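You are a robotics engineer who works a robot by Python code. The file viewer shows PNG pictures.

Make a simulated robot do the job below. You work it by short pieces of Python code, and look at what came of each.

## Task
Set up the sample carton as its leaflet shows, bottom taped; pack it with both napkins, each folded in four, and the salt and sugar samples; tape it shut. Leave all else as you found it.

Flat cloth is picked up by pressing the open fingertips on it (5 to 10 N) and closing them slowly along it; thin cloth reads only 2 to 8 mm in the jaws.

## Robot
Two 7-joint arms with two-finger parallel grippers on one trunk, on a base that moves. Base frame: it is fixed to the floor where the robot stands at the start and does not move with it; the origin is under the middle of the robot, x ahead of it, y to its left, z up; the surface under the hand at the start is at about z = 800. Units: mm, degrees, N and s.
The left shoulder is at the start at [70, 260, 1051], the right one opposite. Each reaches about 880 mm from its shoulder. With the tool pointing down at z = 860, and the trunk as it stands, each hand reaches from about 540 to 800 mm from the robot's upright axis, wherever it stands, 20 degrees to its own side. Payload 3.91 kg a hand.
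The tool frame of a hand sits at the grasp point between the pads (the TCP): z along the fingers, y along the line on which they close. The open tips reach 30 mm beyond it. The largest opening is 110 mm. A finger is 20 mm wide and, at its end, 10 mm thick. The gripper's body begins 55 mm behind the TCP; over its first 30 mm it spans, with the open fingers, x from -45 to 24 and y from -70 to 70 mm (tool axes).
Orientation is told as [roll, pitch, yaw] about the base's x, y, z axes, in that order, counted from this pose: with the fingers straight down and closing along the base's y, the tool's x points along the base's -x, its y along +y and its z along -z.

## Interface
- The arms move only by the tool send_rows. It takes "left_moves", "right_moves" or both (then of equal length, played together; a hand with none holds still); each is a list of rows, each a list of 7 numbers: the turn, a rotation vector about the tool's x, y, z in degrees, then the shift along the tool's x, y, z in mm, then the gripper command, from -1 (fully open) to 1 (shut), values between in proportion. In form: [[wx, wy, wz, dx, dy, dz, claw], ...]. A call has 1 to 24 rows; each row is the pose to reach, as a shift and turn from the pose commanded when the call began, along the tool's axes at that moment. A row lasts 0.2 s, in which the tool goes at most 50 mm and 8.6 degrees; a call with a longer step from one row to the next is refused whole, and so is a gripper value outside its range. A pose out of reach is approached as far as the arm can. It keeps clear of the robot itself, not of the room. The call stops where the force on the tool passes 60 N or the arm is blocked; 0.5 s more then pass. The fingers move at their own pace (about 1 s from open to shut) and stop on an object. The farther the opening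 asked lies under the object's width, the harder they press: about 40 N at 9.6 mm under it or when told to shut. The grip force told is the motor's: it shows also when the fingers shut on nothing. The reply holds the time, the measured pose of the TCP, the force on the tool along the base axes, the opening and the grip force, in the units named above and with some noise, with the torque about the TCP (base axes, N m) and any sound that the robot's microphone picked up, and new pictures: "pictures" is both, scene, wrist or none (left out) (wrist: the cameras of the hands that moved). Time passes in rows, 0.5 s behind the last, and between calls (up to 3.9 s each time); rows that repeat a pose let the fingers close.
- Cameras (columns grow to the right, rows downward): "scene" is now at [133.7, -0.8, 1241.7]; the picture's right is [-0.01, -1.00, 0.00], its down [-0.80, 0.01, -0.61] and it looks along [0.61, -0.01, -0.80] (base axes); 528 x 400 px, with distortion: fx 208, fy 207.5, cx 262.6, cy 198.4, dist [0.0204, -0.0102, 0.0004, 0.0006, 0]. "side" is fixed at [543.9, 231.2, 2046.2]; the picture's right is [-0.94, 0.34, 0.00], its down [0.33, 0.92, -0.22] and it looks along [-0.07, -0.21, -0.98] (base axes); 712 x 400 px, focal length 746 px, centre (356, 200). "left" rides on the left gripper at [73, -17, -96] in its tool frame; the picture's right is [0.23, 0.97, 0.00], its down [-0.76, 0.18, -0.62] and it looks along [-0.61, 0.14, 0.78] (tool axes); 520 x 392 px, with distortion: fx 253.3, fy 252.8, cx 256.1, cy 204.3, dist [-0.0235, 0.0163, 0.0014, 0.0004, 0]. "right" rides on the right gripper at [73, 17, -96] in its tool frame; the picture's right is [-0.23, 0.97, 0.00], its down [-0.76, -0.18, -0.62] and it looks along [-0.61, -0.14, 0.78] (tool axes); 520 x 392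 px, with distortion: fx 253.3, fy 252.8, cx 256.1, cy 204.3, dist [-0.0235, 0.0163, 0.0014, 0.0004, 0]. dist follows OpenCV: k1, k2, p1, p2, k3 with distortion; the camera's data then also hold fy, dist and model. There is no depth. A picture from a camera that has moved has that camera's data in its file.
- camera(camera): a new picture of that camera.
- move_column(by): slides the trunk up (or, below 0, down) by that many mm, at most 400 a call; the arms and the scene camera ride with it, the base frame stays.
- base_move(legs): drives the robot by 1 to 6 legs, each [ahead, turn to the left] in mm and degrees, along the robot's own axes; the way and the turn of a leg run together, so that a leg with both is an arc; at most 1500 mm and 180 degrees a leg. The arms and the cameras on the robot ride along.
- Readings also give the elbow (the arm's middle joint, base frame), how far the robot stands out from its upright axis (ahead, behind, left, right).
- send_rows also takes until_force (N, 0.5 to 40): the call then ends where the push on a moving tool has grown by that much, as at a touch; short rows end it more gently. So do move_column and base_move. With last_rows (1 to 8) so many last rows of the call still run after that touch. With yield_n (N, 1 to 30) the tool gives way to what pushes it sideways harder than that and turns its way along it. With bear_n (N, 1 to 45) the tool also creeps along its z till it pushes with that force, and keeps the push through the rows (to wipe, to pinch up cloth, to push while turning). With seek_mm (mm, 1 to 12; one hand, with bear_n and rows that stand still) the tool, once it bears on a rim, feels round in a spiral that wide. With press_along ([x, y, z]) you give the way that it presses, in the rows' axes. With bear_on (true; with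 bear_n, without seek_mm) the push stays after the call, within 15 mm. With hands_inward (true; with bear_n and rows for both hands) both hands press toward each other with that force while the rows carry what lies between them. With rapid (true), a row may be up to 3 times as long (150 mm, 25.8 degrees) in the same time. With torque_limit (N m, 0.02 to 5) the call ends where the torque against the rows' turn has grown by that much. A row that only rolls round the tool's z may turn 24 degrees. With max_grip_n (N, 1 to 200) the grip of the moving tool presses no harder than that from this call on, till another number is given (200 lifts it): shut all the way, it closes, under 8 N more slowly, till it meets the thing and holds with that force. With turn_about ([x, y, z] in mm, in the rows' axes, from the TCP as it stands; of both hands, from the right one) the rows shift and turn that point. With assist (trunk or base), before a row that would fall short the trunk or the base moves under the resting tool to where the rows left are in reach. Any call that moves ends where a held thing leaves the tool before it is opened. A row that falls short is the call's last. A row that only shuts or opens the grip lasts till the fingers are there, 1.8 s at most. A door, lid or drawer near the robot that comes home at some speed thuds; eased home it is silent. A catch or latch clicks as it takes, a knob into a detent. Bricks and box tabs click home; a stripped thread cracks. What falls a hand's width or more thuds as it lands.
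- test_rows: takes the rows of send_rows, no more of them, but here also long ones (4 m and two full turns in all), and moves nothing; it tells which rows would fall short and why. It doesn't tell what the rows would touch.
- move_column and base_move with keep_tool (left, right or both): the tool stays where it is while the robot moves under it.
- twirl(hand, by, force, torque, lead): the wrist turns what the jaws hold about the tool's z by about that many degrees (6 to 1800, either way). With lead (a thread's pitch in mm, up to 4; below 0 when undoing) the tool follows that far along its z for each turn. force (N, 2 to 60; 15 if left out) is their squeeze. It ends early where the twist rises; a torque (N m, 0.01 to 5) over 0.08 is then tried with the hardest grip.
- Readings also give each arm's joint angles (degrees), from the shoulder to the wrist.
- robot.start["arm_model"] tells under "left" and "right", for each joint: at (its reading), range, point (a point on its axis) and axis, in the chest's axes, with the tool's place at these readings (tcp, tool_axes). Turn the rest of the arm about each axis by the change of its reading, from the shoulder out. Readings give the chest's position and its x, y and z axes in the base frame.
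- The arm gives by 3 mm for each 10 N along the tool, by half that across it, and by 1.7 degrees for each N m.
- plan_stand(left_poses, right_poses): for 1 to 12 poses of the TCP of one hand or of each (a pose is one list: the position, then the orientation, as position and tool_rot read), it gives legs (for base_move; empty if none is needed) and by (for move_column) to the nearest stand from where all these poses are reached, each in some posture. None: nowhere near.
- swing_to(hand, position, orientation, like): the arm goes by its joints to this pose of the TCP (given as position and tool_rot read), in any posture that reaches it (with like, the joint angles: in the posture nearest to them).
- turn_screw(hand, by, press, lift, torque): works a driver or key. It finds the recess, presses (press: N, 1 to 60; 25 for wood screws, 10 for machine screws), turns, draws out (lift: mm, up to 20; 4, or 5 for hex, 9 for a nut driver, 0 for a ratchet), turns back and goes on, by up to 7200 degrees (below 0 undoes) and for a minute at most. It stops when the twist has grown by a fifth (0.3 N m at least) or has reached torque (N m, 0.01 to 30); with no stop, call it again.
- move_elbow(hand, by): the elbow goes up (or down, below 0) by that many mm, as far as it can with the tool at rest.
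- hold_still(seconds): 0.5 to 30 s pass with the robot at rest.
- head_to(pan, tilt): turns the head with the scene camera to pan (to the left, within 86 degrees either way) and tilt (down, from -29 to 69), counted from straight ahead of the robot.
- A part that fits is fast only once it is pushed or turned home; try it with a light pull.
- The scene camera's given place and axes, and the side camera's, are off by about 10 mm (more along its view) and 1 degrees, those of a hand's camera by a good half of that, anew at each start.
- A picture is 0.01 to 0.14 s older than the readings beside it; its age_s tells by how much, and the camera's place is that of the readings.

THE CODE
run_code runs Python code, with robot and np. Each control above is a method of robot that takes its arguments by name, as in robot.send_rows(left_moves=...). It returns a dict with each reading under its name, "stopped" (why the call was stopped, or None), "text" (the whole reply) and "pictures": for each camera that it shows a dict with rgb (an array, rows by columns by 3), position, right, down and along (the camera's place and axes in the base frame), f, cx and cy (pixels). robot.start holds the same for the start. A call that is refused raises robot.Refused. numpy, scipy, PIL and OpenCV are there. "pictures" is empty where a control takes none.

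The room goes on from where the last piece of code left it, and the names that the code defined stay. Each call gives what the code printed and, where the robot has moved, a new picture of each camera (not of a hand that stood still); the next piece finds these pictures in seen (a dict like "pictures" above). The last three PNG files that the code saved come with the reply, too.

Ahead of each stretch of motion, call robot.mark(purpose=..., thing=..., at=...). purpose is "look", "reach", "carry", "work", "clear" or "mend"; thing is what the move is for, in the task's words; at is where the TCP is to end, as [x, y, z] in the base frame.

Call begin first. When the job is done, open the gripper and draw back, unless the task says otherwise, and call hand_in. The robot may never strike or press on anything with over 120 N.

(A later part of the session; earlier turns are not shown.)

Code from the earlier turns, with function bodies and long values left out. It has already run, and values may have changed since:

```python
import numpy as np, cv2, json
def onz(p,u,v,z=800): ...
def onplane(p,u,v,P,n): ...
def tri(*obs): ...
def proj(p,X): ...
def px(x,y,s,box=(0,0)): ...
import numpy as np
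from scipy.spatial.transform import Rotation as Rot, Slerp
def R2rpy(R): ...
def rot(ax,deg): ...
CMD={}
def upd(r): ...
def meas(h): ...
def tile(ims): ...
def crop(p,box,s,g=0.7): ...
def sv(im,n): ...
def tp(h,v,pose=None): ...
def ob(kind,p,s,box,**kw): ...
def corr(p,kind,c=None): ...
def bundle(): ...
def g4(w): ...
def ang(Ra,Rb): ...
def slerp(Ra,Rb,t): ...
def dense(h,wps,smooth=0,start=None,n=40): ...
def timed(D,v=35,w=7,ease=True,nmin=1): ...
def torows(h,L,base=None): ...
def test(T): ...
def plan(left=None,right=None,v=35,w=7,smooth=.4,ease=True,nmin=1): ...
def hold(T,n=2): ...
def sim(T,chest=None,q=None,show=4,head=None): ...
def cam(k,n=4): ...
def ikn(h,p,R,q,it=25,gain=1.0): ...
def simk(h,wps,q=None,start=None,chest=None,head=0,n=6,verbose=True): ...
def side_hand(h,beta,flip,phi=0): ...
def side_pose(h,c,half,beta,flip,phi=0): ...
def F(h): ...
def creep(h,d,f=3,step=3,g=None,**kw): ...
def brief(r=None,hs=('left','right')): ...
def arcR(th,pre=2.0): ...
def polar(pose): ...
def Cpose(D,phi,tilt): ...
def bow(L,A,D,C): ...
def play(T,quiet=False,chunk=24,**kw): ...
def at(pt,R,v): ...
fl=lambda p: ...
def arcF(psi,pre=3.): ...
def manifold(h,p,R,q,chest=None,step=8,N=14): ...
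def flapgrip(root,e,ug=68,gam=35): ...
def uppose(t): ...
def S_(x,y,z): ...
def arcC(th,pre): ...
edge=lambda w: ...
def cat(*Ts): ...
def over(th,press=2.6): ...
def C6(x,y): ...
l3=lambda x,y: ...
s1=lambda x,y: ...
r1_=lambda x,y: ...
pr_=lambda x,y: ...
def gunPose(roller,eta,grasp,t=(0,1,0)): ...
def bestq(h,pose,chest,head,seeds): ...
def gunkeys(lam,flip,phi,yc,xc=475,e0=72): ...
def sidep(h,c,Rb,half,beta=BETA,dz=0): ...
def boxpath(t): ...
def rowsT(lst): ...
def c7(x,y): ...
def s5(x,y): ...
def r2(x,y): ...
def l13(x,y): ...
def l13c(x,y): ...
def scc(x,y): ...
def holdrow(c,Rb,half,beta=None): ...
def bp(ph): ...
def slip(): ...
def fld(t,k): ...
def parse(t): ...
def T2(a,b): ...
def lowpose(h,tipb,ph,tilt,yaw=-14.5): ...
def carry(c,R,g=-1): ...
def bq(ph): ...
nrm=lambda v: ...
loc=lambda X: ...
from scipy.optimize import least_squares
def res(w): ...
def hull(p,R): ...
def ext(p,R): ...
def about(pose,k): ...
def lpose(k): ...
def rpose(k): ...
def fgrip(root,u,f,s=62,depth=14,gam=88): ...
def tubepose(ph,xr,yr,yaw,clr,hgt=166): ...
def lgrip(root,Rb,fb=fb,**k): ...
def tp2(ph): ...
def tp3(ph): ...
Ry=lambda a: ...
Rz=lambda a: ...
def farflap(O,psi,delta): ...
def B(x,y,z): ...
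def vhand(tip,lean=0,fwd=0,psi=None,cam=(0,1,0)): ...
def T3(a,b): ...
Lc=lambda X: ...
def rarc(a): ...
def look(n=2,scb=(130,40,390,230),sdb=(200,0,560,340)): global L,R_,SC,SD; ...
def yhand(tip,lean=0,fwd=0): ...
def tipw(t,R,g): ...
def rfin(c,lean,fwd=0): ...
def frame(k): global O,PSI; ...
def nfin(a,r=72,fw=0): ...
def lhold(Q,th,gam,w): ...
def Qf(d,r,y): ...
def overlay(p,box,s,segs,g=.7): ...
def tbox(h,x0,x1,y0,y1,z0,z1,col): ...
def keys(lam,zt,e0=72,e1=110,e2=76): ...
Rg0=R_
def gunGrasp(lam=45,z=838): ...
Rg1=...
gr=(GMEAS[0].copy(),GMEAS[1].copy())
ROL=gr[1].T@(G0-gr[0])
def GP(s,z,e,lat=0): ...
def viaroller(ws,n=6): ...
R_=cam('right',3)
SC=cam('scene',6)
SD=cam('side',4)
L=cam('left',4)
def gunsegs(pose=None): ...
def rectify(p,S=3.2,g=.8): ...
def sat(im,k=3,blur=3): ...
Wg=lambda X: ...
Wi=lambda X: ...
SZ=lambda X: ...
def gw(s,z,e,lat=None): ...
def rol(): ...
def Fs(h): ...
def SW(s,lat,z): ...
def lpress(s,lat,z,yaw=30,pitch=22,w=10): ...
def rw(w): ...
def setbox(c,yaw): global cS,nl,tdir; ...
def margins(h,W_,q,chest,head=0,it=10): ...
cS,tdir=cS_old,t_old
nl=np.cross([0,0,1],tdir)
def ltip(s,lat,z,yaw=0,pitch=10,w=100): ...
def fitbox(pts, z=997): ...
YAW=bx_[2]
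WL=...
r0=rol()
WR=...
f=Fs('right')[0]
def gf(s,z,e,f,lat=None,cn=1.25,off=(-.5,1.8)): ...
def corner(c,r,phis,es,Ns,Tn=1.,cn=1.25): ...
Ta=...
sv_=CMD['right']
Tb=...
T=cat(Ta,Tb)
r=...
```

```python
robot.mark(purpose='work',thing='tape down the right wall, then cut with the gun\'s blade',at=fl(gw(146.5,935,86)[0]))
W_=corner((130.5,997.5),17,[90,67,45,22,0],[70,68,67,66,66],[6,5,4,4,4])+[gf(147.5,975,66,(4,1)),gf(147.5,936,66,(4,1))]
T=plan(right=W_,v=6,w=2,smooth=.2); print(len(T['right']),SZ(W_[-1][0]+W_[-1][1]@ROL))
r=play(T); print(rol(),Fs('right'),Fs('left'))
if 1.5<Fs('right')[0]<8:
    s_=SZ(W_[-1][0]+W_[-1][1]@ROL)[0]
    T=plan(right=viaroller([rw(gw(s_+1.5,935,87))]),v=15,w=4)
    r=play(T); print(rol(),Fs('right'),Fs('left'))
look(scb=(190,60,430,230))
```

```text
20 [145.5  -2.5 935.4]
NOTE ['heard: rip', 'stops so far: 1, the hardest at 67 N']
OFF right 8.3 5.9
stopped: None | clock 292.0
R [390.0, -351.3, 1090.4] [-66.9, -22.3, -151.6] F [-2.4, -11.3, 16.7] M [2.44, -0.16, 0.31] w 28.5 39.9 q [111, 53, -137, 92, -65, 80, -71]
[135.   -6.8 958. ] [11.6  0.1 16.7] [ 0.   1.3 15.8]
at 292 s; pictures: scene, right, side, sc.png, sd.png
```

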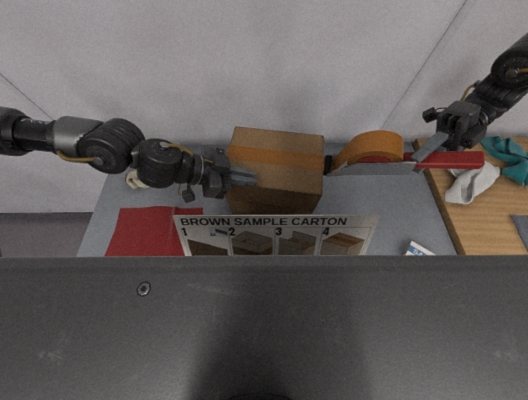

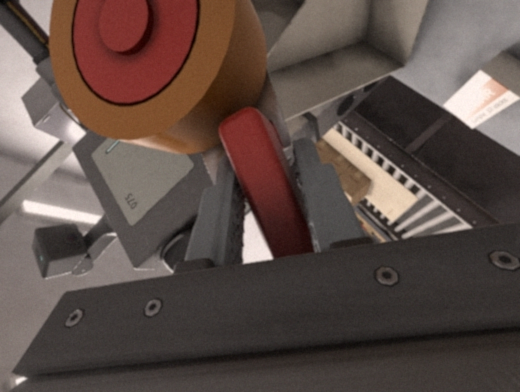

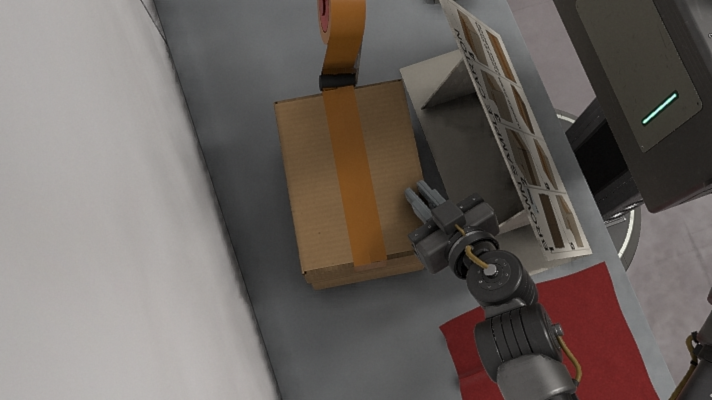

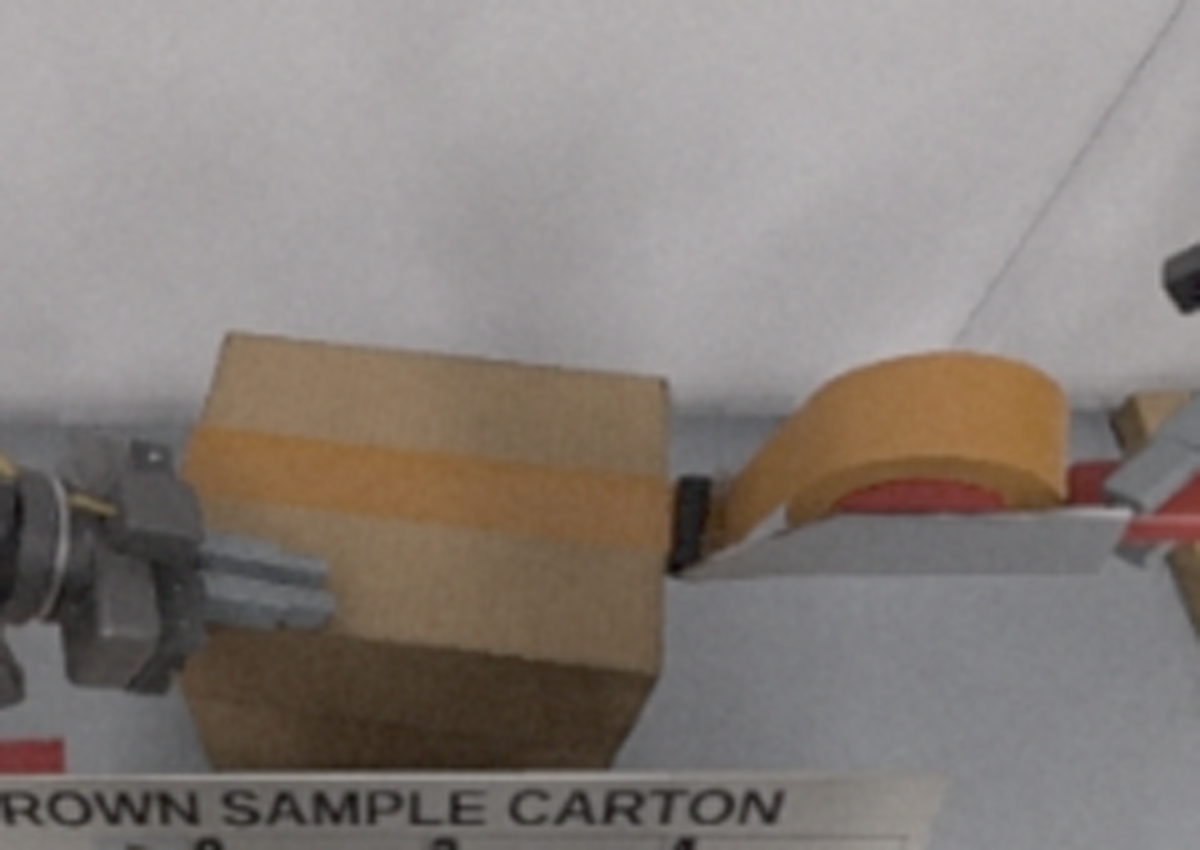

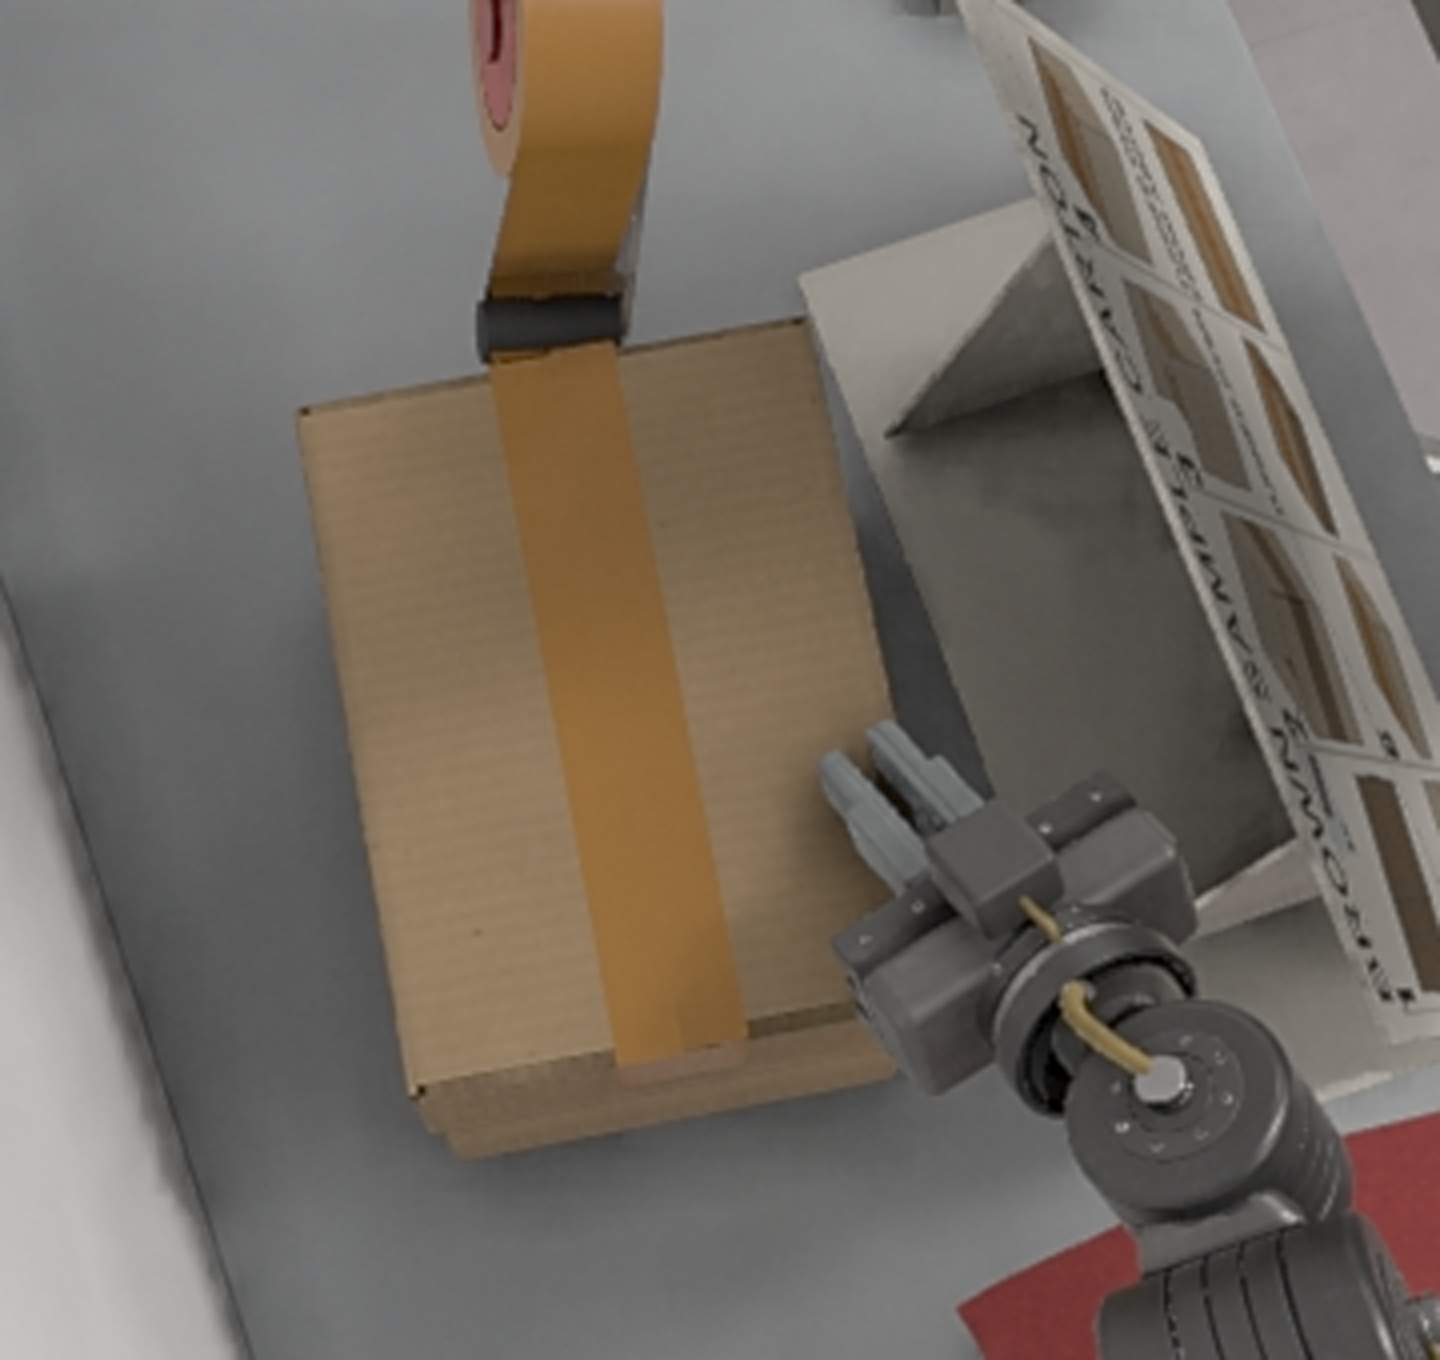

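```python
cS_b,t_b,YAW_b=cS.copy(),tdir.copy(),YAW
bx_=fitbox(dict(nR=(806,317),fR=(297,408),fL=(413,1092))); setbox(bx_[:2],bx_[2]); YAW=bx_[2]
print('TCP meas',SZ(meas('right')[0]),'cmd',SZ(CMD['right'][0]))
X=tri((SD,*px(622,322,4,(200,0))),(SC,*px(688,560,5,(190,60)))); print('roller near end',X,SZ(X[0]))
X=tri((SD,*px(482,328,4,(200,0))),(SC,*px(695,486,5,(190,60)))); print('roller far end',X,SZ(X[0]))
print(SZ(onz(SD,*px(552,325,4,(200,0)),1010)))
sv(tile([crop(Rg1,(0,0,520,300),1.5),crop(R_,(0,0,520,300),1.5)]),'a.png')
sv(crop(SC,(300,90,500,200),7),'sc.png'); sv(crop(SD,(290,0,410,120),8),'sd.png')
```

```text
box [462.5 -32.4  -9.2] res [-1.3 -0.4  0.7 -0.6  0.6  1. ]
TCP meas [ 326.4  -20.9 1090.4] cmd [ 322.6  -18.6 1083.4]
roller near end (array([ 412.1, -168.5,  997.9]), [1.3, 1.3]) [142.4 -28.1 997.9]
roller far end (array([ 462.1, -182.3,  995.9]), [1.1, 1.1]) [148.1  23.4 995.9]
[ 139.9   -1.9 1010. ]
at 292 s; pictures: a.png, sc.png, sd.png
```

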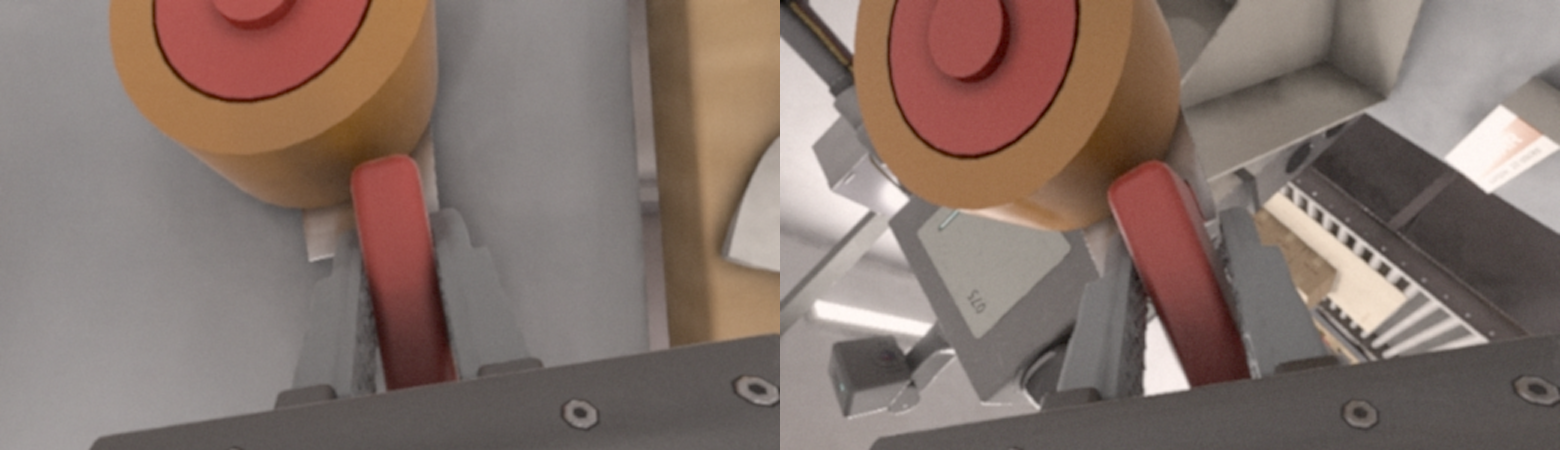

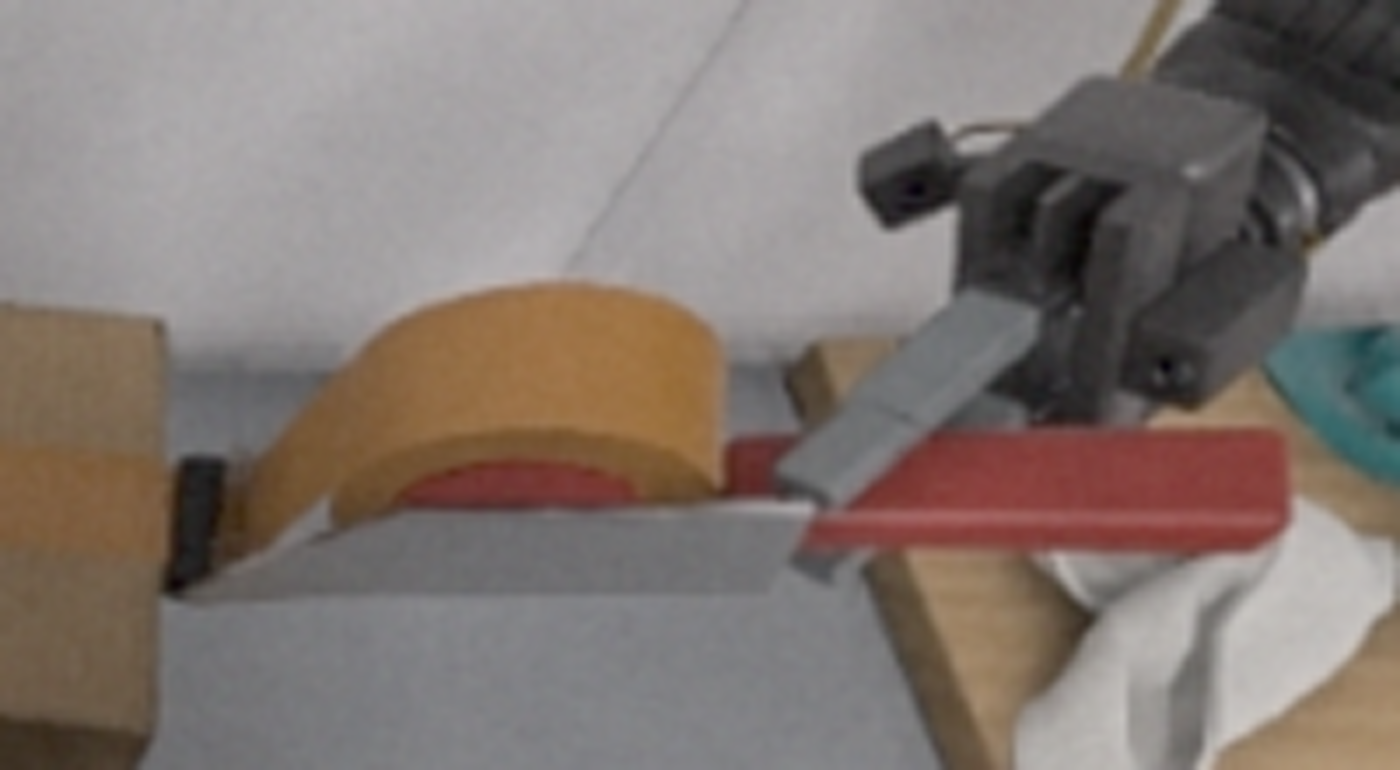

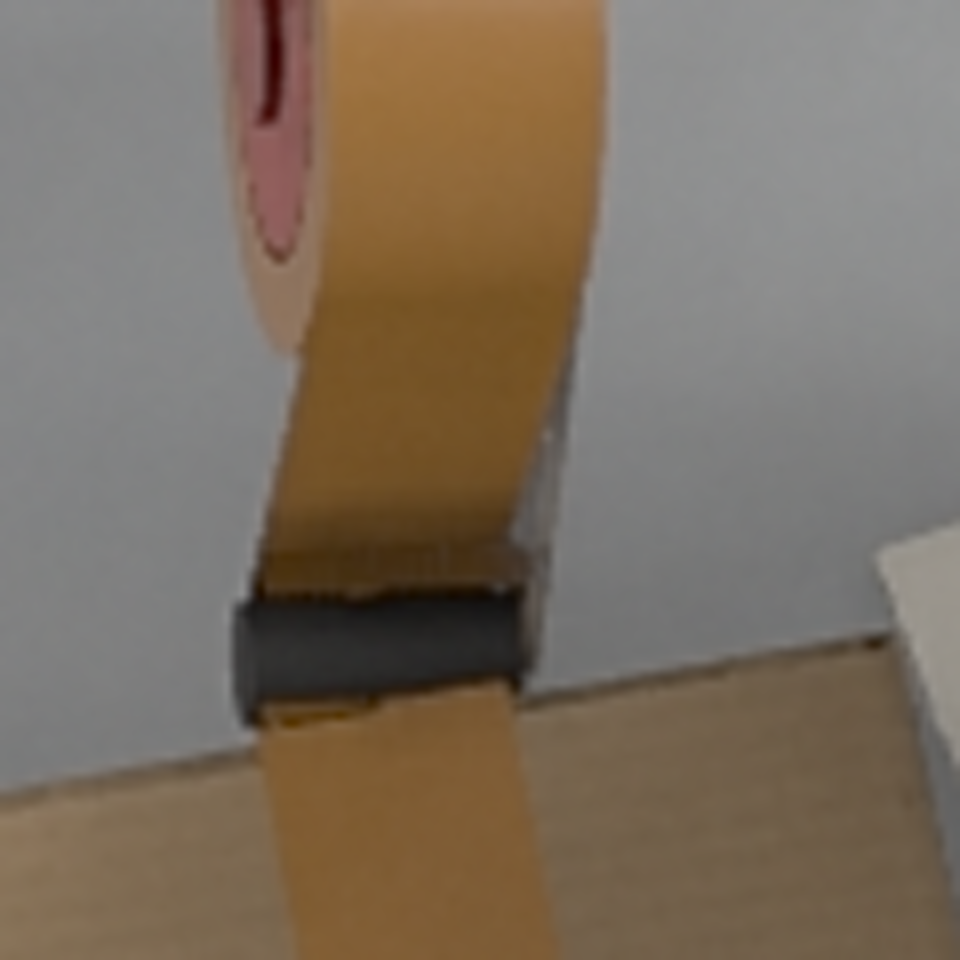

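```python
def redcore(p,seed):
    im=p['rgb'].astype(float); m=((im[...,0]>1.75*im[...,1])&(im[...,2]>.8*im[...,1])).astype(np.uint8)
    m=cv2.morphologyEx(m,cv2.MORPH_CLOSE,np.ones((3,3),np.uint8))
    n,lab=cv2.connectedComponents(m); c=cv2.findContours((lab==lab[seed[1],seed[0]]).astype(np.uint8),cv2.RETR_EXTERNAL,cv2.CHAIN_APPROX_NONE)[0]
    c=max(c,key=len)[:,0,:].astype(float); return c[(c[:,1]>2)&(c[:,0]>2)]
c0_=redcore(Rg0,(225,110)); c1_=redcore(Rg1,(165,45))
def circres(p,c,C,n,r):
    out=[]
    for u,v in c[::4]: out.append(np.linalg.norm(onplane(p,u,v,C,n)-C)-r)
    return np.array(out)
s=least_squares(lambda x:np.r_[circres(Rg0,c0_,x[:3],[0,0,1],x[3]),circres(Rg1,c1_,x[:3],[0,0,1],x[3])],[491,-460,853,38]); CORE=s.x; print('core',CORE.round(1),np.abs(s.fun).mean().round(2))
def gunfit(seed,extra,x0=np.zeros(6),pose=None,Rp=None,w_prior=.15):
    Rp=R_ if Rp is None else Rp; p,R=pose or meas('right'); c=redcore(Rp,seed)
    def Wf(x):
        M=R@Rot.from_rotvec(np.radians(x[:3])).as_matrix()@gr[1].T
        return M,(lambda X:p+R@x[3:]+M@(np.array(X,float)-gr[0]))
    def res(x):
        M,W=Wf(x); out=list(circres(Rp,c,W(CORE[:3]),M[:,2],CORE[3])*.6)
        for pic,X,uv,w in extra: out+=list((proj(pic,W(X))[0]-uv)*w)
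        return np.r_[out,x[3:]*w_prior,x[4]*.5]
    s=least_squares(res,x0); print('fit',s.x.round(1),'res',s.fun[-4-2*len(extra):].round(1),np.abs(s.fun[:-4-2*len(extra)]).mean().round(2)); return s.x,Wf(s.x)
hc=[onz(Rg1,*px(x,y,2.5),845) for x,y in((598,272),(690,260))]; print(np.round(hc,1))
ex_=[(SC,[416.5,-460.7,800],px(812,509,7,(300,90)),1),(SC,[423.4,-513.1,800],px(768,592,7,(300,90)),1),(SC,[515.8,-444.2,800],px(400,515,7,(300,90)),.7),
     (SD,[603,-501,803],px(527,640,8,(290,0)),1.5),(SD,[603,-501,855],px(245,662,8,(290,0)),1.5)]
xg,(Mg,Wg)=gunfit((125,75),ex_,x0=np.array([10,0,-10,0,0,0.]))
for nme,X in dict(rollN=[603,-501,803],rollF=[603,-501,855],hub=[491,-460,829],grip=gr[0]).items(): print(nme,SZ(Wg(X)))
yh=Mg@gr[1][:,1]; p,R=meas('right'); print('twist meas',np.degrees(np.arccos(yh@R[:,1])),'vs cmd',np.degrees(np.arccos(yh@CMD['right'][1][:,1])))
```

```text
core [ 467.3 -472.9  889.4   30. ] 4.77
[[ 436.3 -489.9  845. ]
 [ 437.  -506.7  845. ]]
fit [ -5.2   5.8 -15.5  -4.5   8.    6.5] res [-3.4  8.7  0.4  5.1  0.6  5.9 -1.  -1.7  3.1 -3.1 -0.7  1.2  1.   4. ] 0.33
rollN [157.2 -30.4 964.7]
rollF [158.1  19.8 978.2]
hub [ 226.9  -31.7 1064.9]
grip [ 329.   -28.8 1082.9]
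twist meas 16.331193241106423 vs cmd 19.208954077315788
at 292 s; pictures: none, as the robot has not moved
```

```python
def redcore(p,seed):
    im=cv2.GaussianBlur(p['rgb'].astype(np.float32),(0,0),.7); m=((im[...,0]>1.5*im[...,1])&(im[...,2]>.82*im[...,1])).astype(np.uint8)
    n,lab=cv2.connectedComponents(m); c=cv2.findContours((lab==lab[seed[1],seed[0]]).astype(np.uint8),cv2.RETR_EXTERNAL,cv2.CHAIN_APPROX_NONE)[0]
    c=max(c,key=len)[:,0,:].astype(float); return c[(c[:,1]>2)&(c[:,0]>2)]
ims=[]
for p_,sd0 in((Rg0,(225,110)),(Rg1,(165,45)),(R_,(125,75))):
    print(p_['rgb'][sd0[1],sd0[0]],p_['rgb'][sd0[1]+25,sd0[0]+30])
    c=redcore(p_,sd0); im=crop(p_,(40,0,320,200),2).copy()
    for u,v in c: cv2.circle(im,(int((u-40+.5)*2),int((v+.5)*2)),1,(0,255,0),-1)
    ims.append(im)
sv(tile(ims),'a.png')
```

```text
[148.   52.   47.8] [133.2  84.2  46.5]
[139.  50.  45.] [129.7  82.3  46. ]
[128.   48.   43.5] [125.5  79.5  44.5]
at 292 s; pictures: a.png
```

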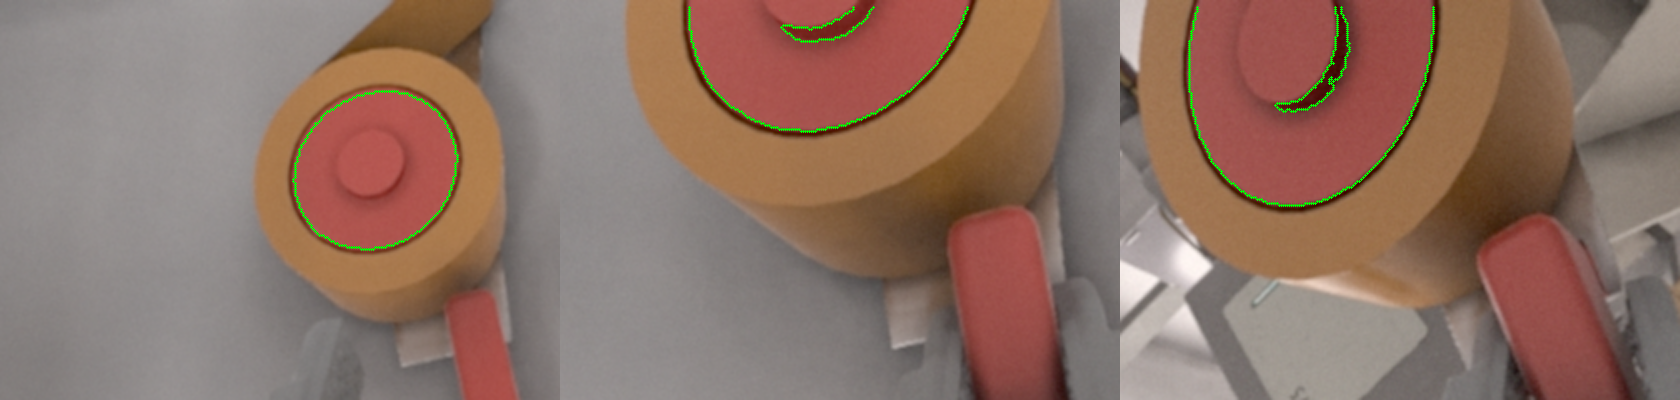

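```python
def redcore(p,seed):
    im=cv2.GaussianBlur(p['rgb'].astype(np.float32),(0,0),.7); m=((im[...,0]>1.5*im[...,1])&(im[...,2]>.82*im[...,1])).astype(np.uint8)
    n,lab=cv2.connectedComponents(m); c=cv2.findContours((lab==lab[seed[1],seed[0]]).astype(np.uint8),cv2.RETR_EXTERNAL,cv2.CHAIN_APPROX_NONE)[0]
    c=max(c,key=len); mm=np.zeros_like(m); cv2.fillConvexPoly(mm,cv2.convexHull(c),1)
    c=max(cv2.findContours(mm,cv2.RETR_EXTERNAL,cv2.CHAIN_APPROX_NONE)[0],key=len)[:,0,:].astype(float); return c[(c[:,1]>2)&(c[:,0]>2)]
c0_=redcore(Rg0,(225,110)); c1_=redcore(Rg1,(165,45))
s=least_squares(lambda x:np.r_[circres(Rg0,c0_,x[:3],[0,0,1],x[3]),circres(Rg1,c1_,x[:3],[0,0,1],x[3])],[491,-460,853,38]); CORE=s.x; print('core',CORE.round(1),np.abs(s.fun).mean().round(2))
xg,(Mg,Wg)=gunfit((105,75),ex_,x0=np.array([10,0,-10,0,0,0.]))
for nme,X in dict(rollN=[603,-501,803],rollF=[603,-501,855],hub=[491,-460,829],grip=gr[0]).items(): print(nme,SZ(Wg(X)))
yh=Mg@gr[1][:,1]; p,R=meas('right'); print('twist meas',np.degrees(np.arccos(yh@R[:,1])),'vs cmd',np.degrees(np.arccos(yh@CMD['right'][1][:,1])))
print('plate normal',(Mg[:,2]@tdir).round(2),(Mg[:,2]@nl).round(2),Mg[2,2].round(2))
def gunsegs2(W):
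    th=np.linspace(0,2*np.pi,25); S_=[]
    for z in(803,855): S_.append(([W([603+12*np.cos(t),-501+12*np.sin(t),z]) for t in th],'cyan'))
    for z in(805,853): S_.append(([W([CORE[0]+54*np.cos(t),CORE[1]+54*np.sin(t),z]) for t in th],'yellow'))
    S_.append(([W(x) for x in([416.5,-460.7,800],[423.4,-513.1,800],[601.6,-512.5,800],[605.2,-496.5,800],[515.8,-444.2,800],[416.5,-460.7,800])],'lime'))
    return S_
sv(overlay(SC,(300,90,500,200),7,gunsegs2(Wg)),'sc.png'); sv(tile([overlay(SD,(290,0,410,120),6,gunsegs2(Wg)),overlay(R_,(0,0,360,240),3,gunsegs2(Wg))]),'sd.png')
```

```text
core [ 493.1 -458.9  851.5   35.7] 0.3
fit [  2.1   5.3 -14.5  -1.4   0.4   1. ] res [-0.5  0.7  0.8  0.3  1.7 -0.3 -0.8  0.7  1.1 -0.9 -0.2  0.1  0.2  0.2] 0.1
rollN [145.5 -28.7 987.3]
rollF [148.9  22.4 996.1]
hub [ 223.5  -23.5 1081.1]
grip [ 326.7  -22.6 1090.2]
twist meas 14.670414375469667 vs cmd 19.426617340623405
plate normal 0.07 0.98 0.17
at 292 s; pictures: sc.png, sd.png
```

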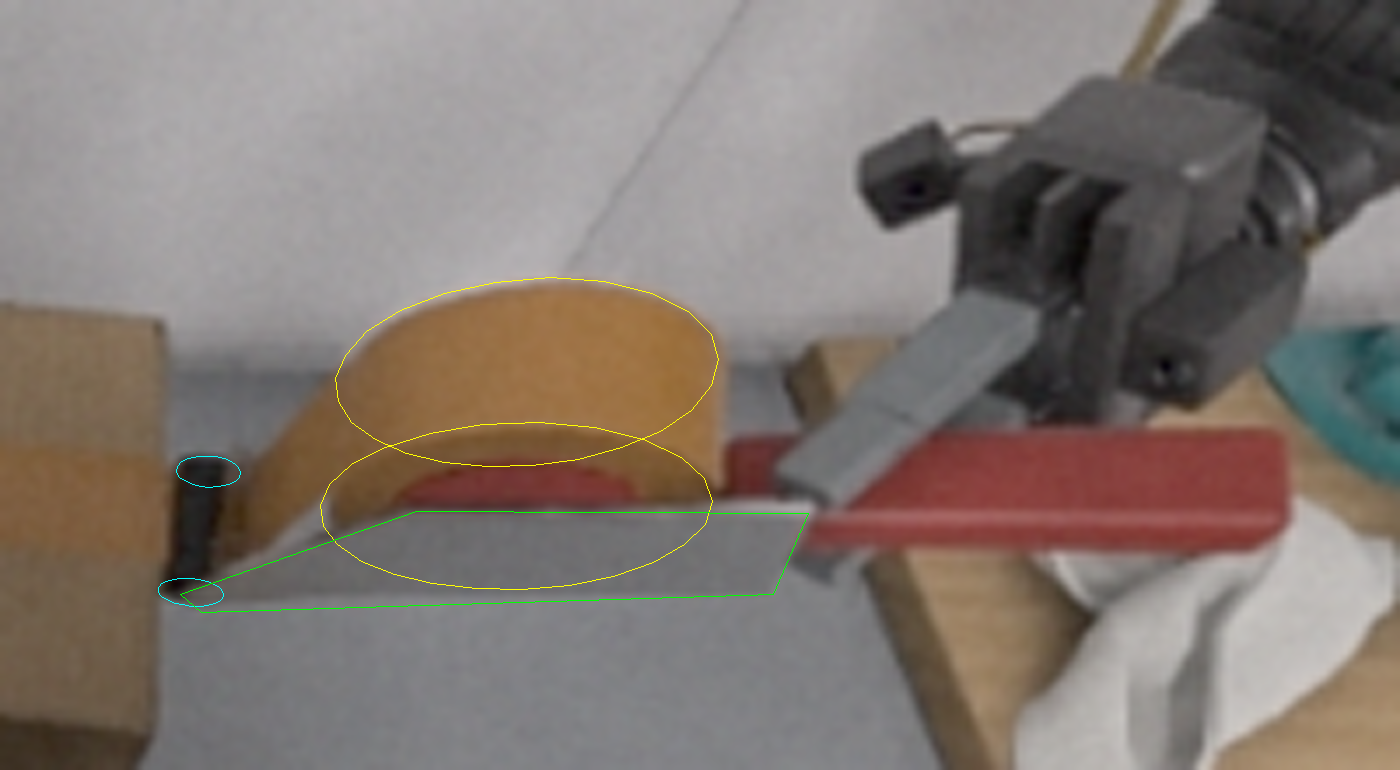

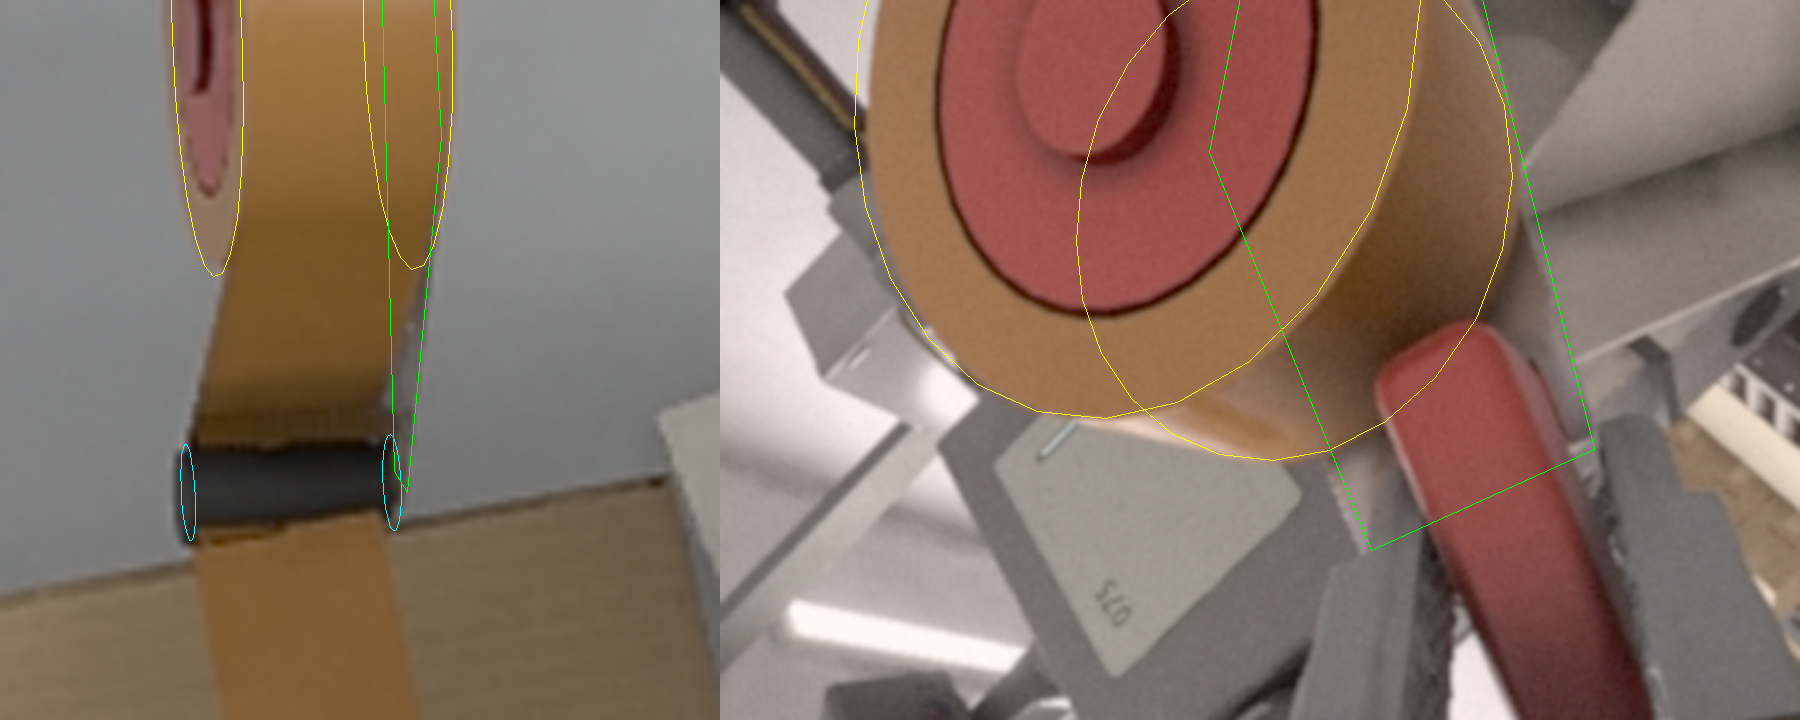

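```python
p,R=meas('right'); ax_=np.cross(R[:,1],yh); Rn_=rot(nrm(ax_),np.degrees(np.arcsin(np.linalg.norm(ax_))))@R
print(R2rpy(Rn_) if callable(R2rpy) else '',ang(Rn_,CMD['right'][1]))
pn_=p+[0,0,1.0]
T=plan(right=[(pn_,Rn_,1)],v=4,w=3); sim(T,show=2); r=test(T)
if 'every row' in r['text']:
    robot.mark(purpose='mend',thing='tape gun twisted in the jaws',at=fl(pn_))
    r=play(T); print(Fs('right'),Fs('left'))
    look(scb=(230,60,500,230),sdb=(240,0,480,300)); sv(crop(R_,(0,0,360,240),3),'r.png')
```

```text
[ -69.8   -8.7 -146. ] 19.426865959631254
r 0 0.0 [110, 53, -135, 93, -66, 76, -67] el [ 304. -551. 1344.] j5 [ 496. -467. 1241.] j6 [ 501. -482. 1165.]
r 2 0.1 [111, 53, -136, 93, -64, 77, -71] el [ 302. -553. 1344.] j5 [ 495. -471. 1239.] j6 [ 500. -485. 1163.]
r 4 0.1 [111, 53, -137, 93, -63, 79, -76] el [ 301. -553. 1345.] j5 [ 493. -475. 1236.] j6 [ 499. -489. 1160.]
r 6 0.1 [111, 53, -138, 93, -61, 80, -80] el [ 300. -554. 1346.] j5 [ 492. -478. 1234.] j6 [ 498. -492. 1158.]
r 8 0.0 [112, 53, -139, 92, -60, 82, -83] el [ 300. -553. 1346.] j5 [ 491. -480. 1232.] j6 [ 498. -494. 1156.]
right worst 0.1
TEST 9 rows: every row is in reach
NOTE ['stops so far: 1, the hardest at 67 N']
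stopped: None | clock 294.3
R [389.2, -352.7, 1091.9] [-69.8, -8.9, -146.1] F [0.5, -0.1, -4.0] M [-0.41, 0.08, 0.01] w 21.9 40.2 q [111, 54, -138, 92, -65, 81, -86]
[ 0.   0.5 -4. ] [ 0.   1.1 17.6]
at 294 s; pictures: scene, right, side, sc.png, sd.png, r.png
```

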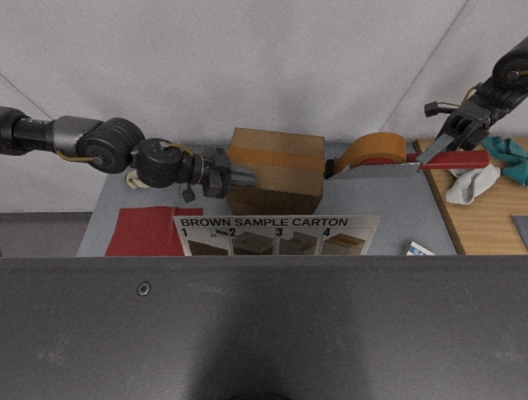

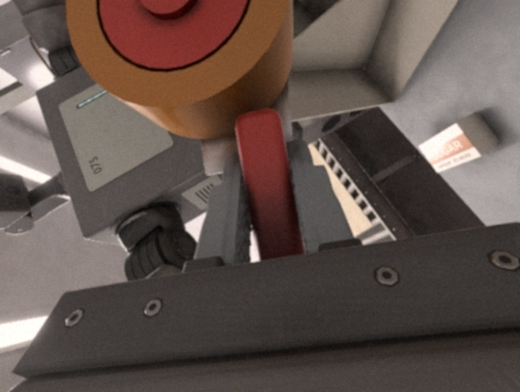

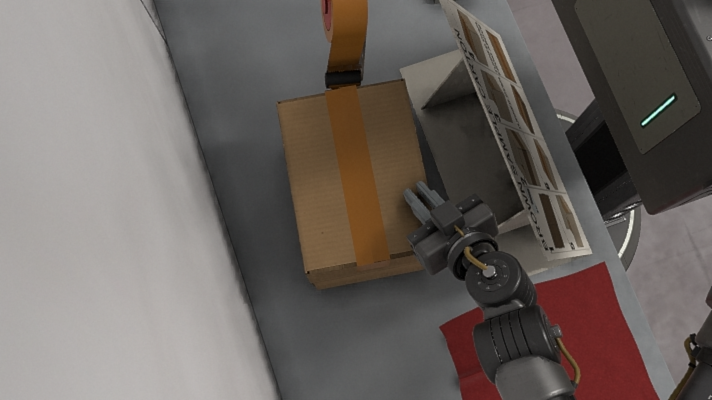

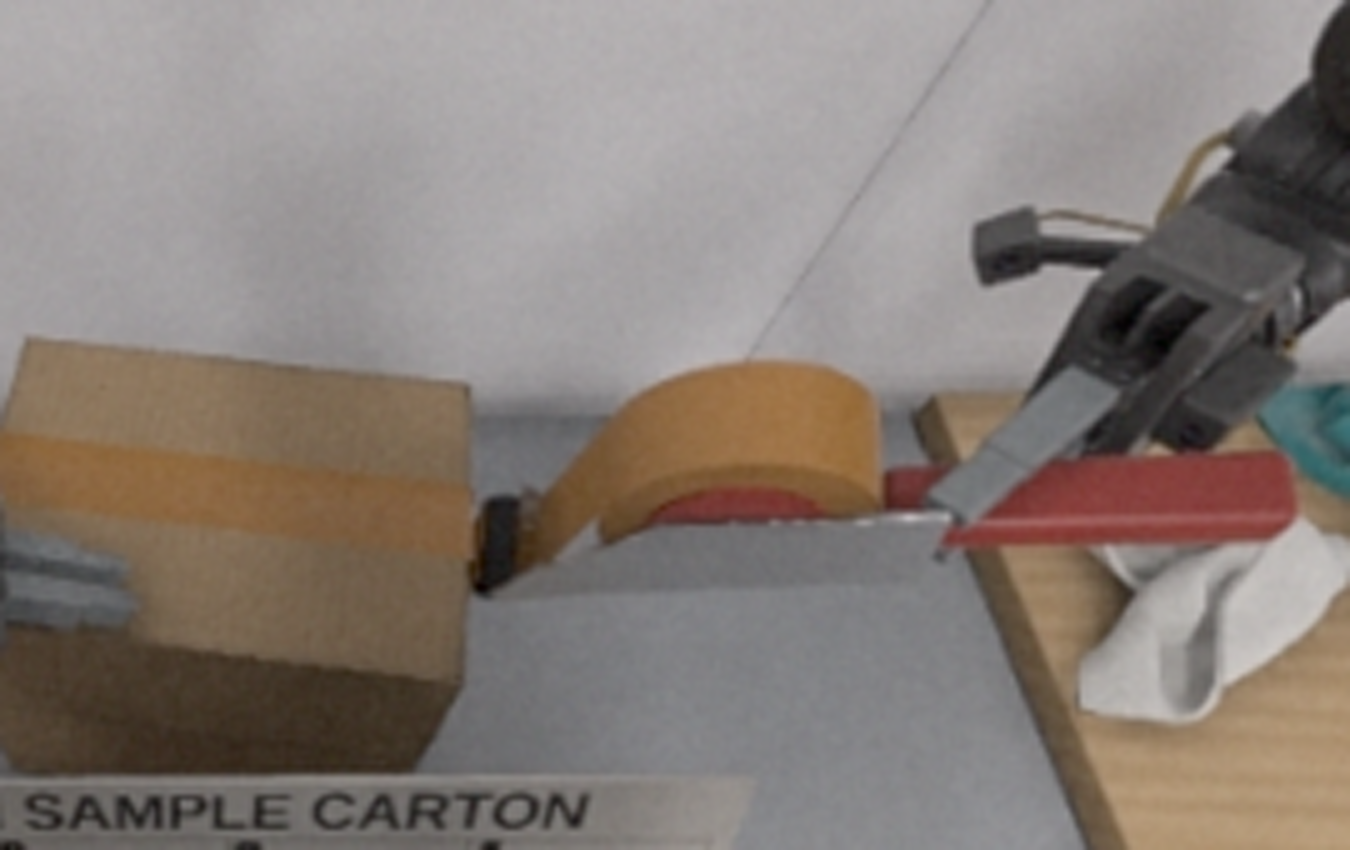

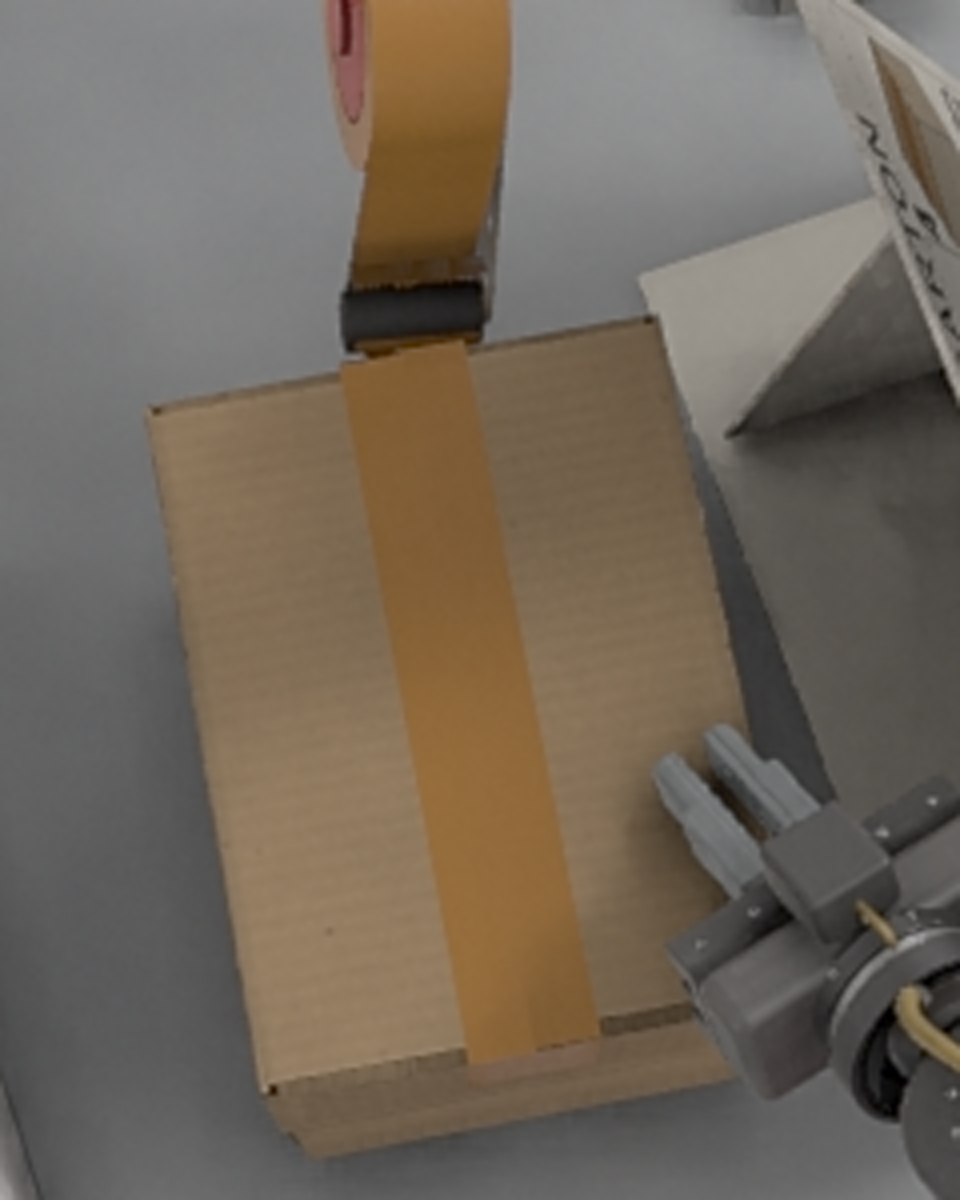

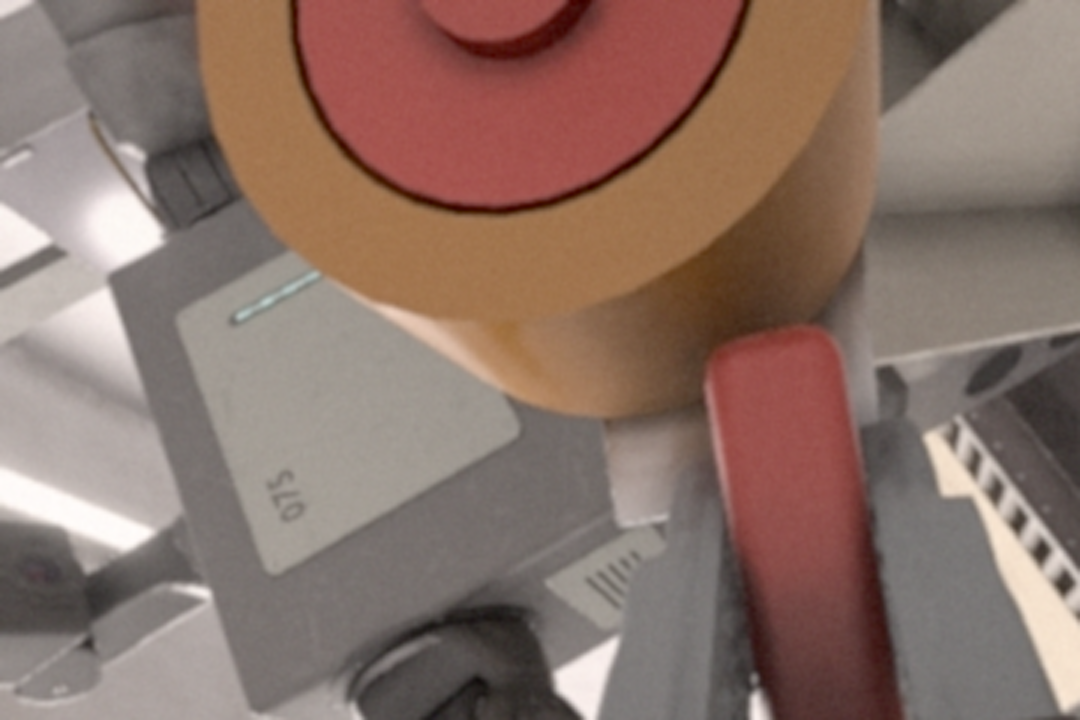

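```python
def fitbox(pts,z=997,org=(200,0)):
    loc=dict(fL=(-131,97.7),nL=(-131,-97.7),fR=(131,97.7),nR=(131,-97.7))
    X={k:onz(SD,*px(*v,4,org),z) for k,v in pts.items()}
    def res(p):
        t=Rz(p[2])@[0,-1.,0]; n=np.cross([0,0,1],t)
        return np.concatenate([(np.array([p[0],p[1],0])+loc[k][0]*t+loc[k][1]*n-X[k])[:2] for k in X])
    s=least_squares(res,[cS[0],cS[1],-10]); print('box',s.x.round(1),'res',s.fun.round(1)); return s.x
bx_=fitbox(dict(nR=(657,315),fR=(147,405),fL=(263,1091)),org=(240,0)); setbox(bx_[:2],bx_[2]); YAW=bx_[2]
def gunfit3(seed,extra,pose=None):
    p,R=pose or meas('right'); c=redcore(R_,seed)
    def Wf(x):
        M=R@rot([0,1,0],x[0])@gr0[1].T
        return M,(lambda X:p+R@[x[1],0,x[2]]+M@(np.array(X,float)-gr0[0]))
    def res(x):
        M,W=Wf(x); out=list(circres(R_,c,W(CORE[:3]),M[:,2],CORE[3])*.6)
        for pic,X,uv,w in extra: out+=list((proj(pic,W(X))[0]-uv)*w)
        return np.r_[out,x[1:]*.2]
    s=least_squares(res,np.zeros(3)); print('fit',s.x.round(1),'res',s.fun[-2-2*len(extra):].round(1),np.abs(s.fun[:-2-2*len(extra)]).mean().round(2)); return s.x,Wf(s.x)
gr0=(gr[0].copy(),gr[1].copy()); ROL0=ROL.copy()
xg,(Mg,Wg)=gunfit3((165,45),[(R_,hc[0],px(715,350,3),.5),(R_,hc[1],px(828,330,3),.5)])
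for nme,X in dict(rollN=[603,-501,803],rollF=[603,-501,855],hub=[491,-460,829],grip=gr[0]).items(): print(nme,SZ(Wg(X)))
print('plate normal',(Mg[:,2]@tdir).round(2),(Mg[:,2]@nl).round(2),Mg[2,2].round(2))
sv(overlay(SC,(300,90,500,200),7,gunsegs2(Wg)),'sc.png'); sv(tile([overlay(SD,(290,0,410,120),7,gunsegs2(Wg)),overlay(R_,(0,0,360,240),2,gunsegs2(Wg))]),'sd.png')
```

```text
box [458.8 -31.8  -9.2] res [-1.  -0.3  0.6 -0.3  0.4  0.6]
fit [ 4.2 -4.2  4.8] res [ 0.4 -1.3 -0.6 -0.2 -0.8  1. ] 0.47
rollN [147.1 -33.9 987.2]
rollF [149.5  17.4 995.4]
hub [ 224.5  -26.4 1081.3]
grip [ 327.7  -23.5 1090.9]
plate normal 0.05 0.99 0.16
at 294 s; pictures: sc.png, sd.png
```

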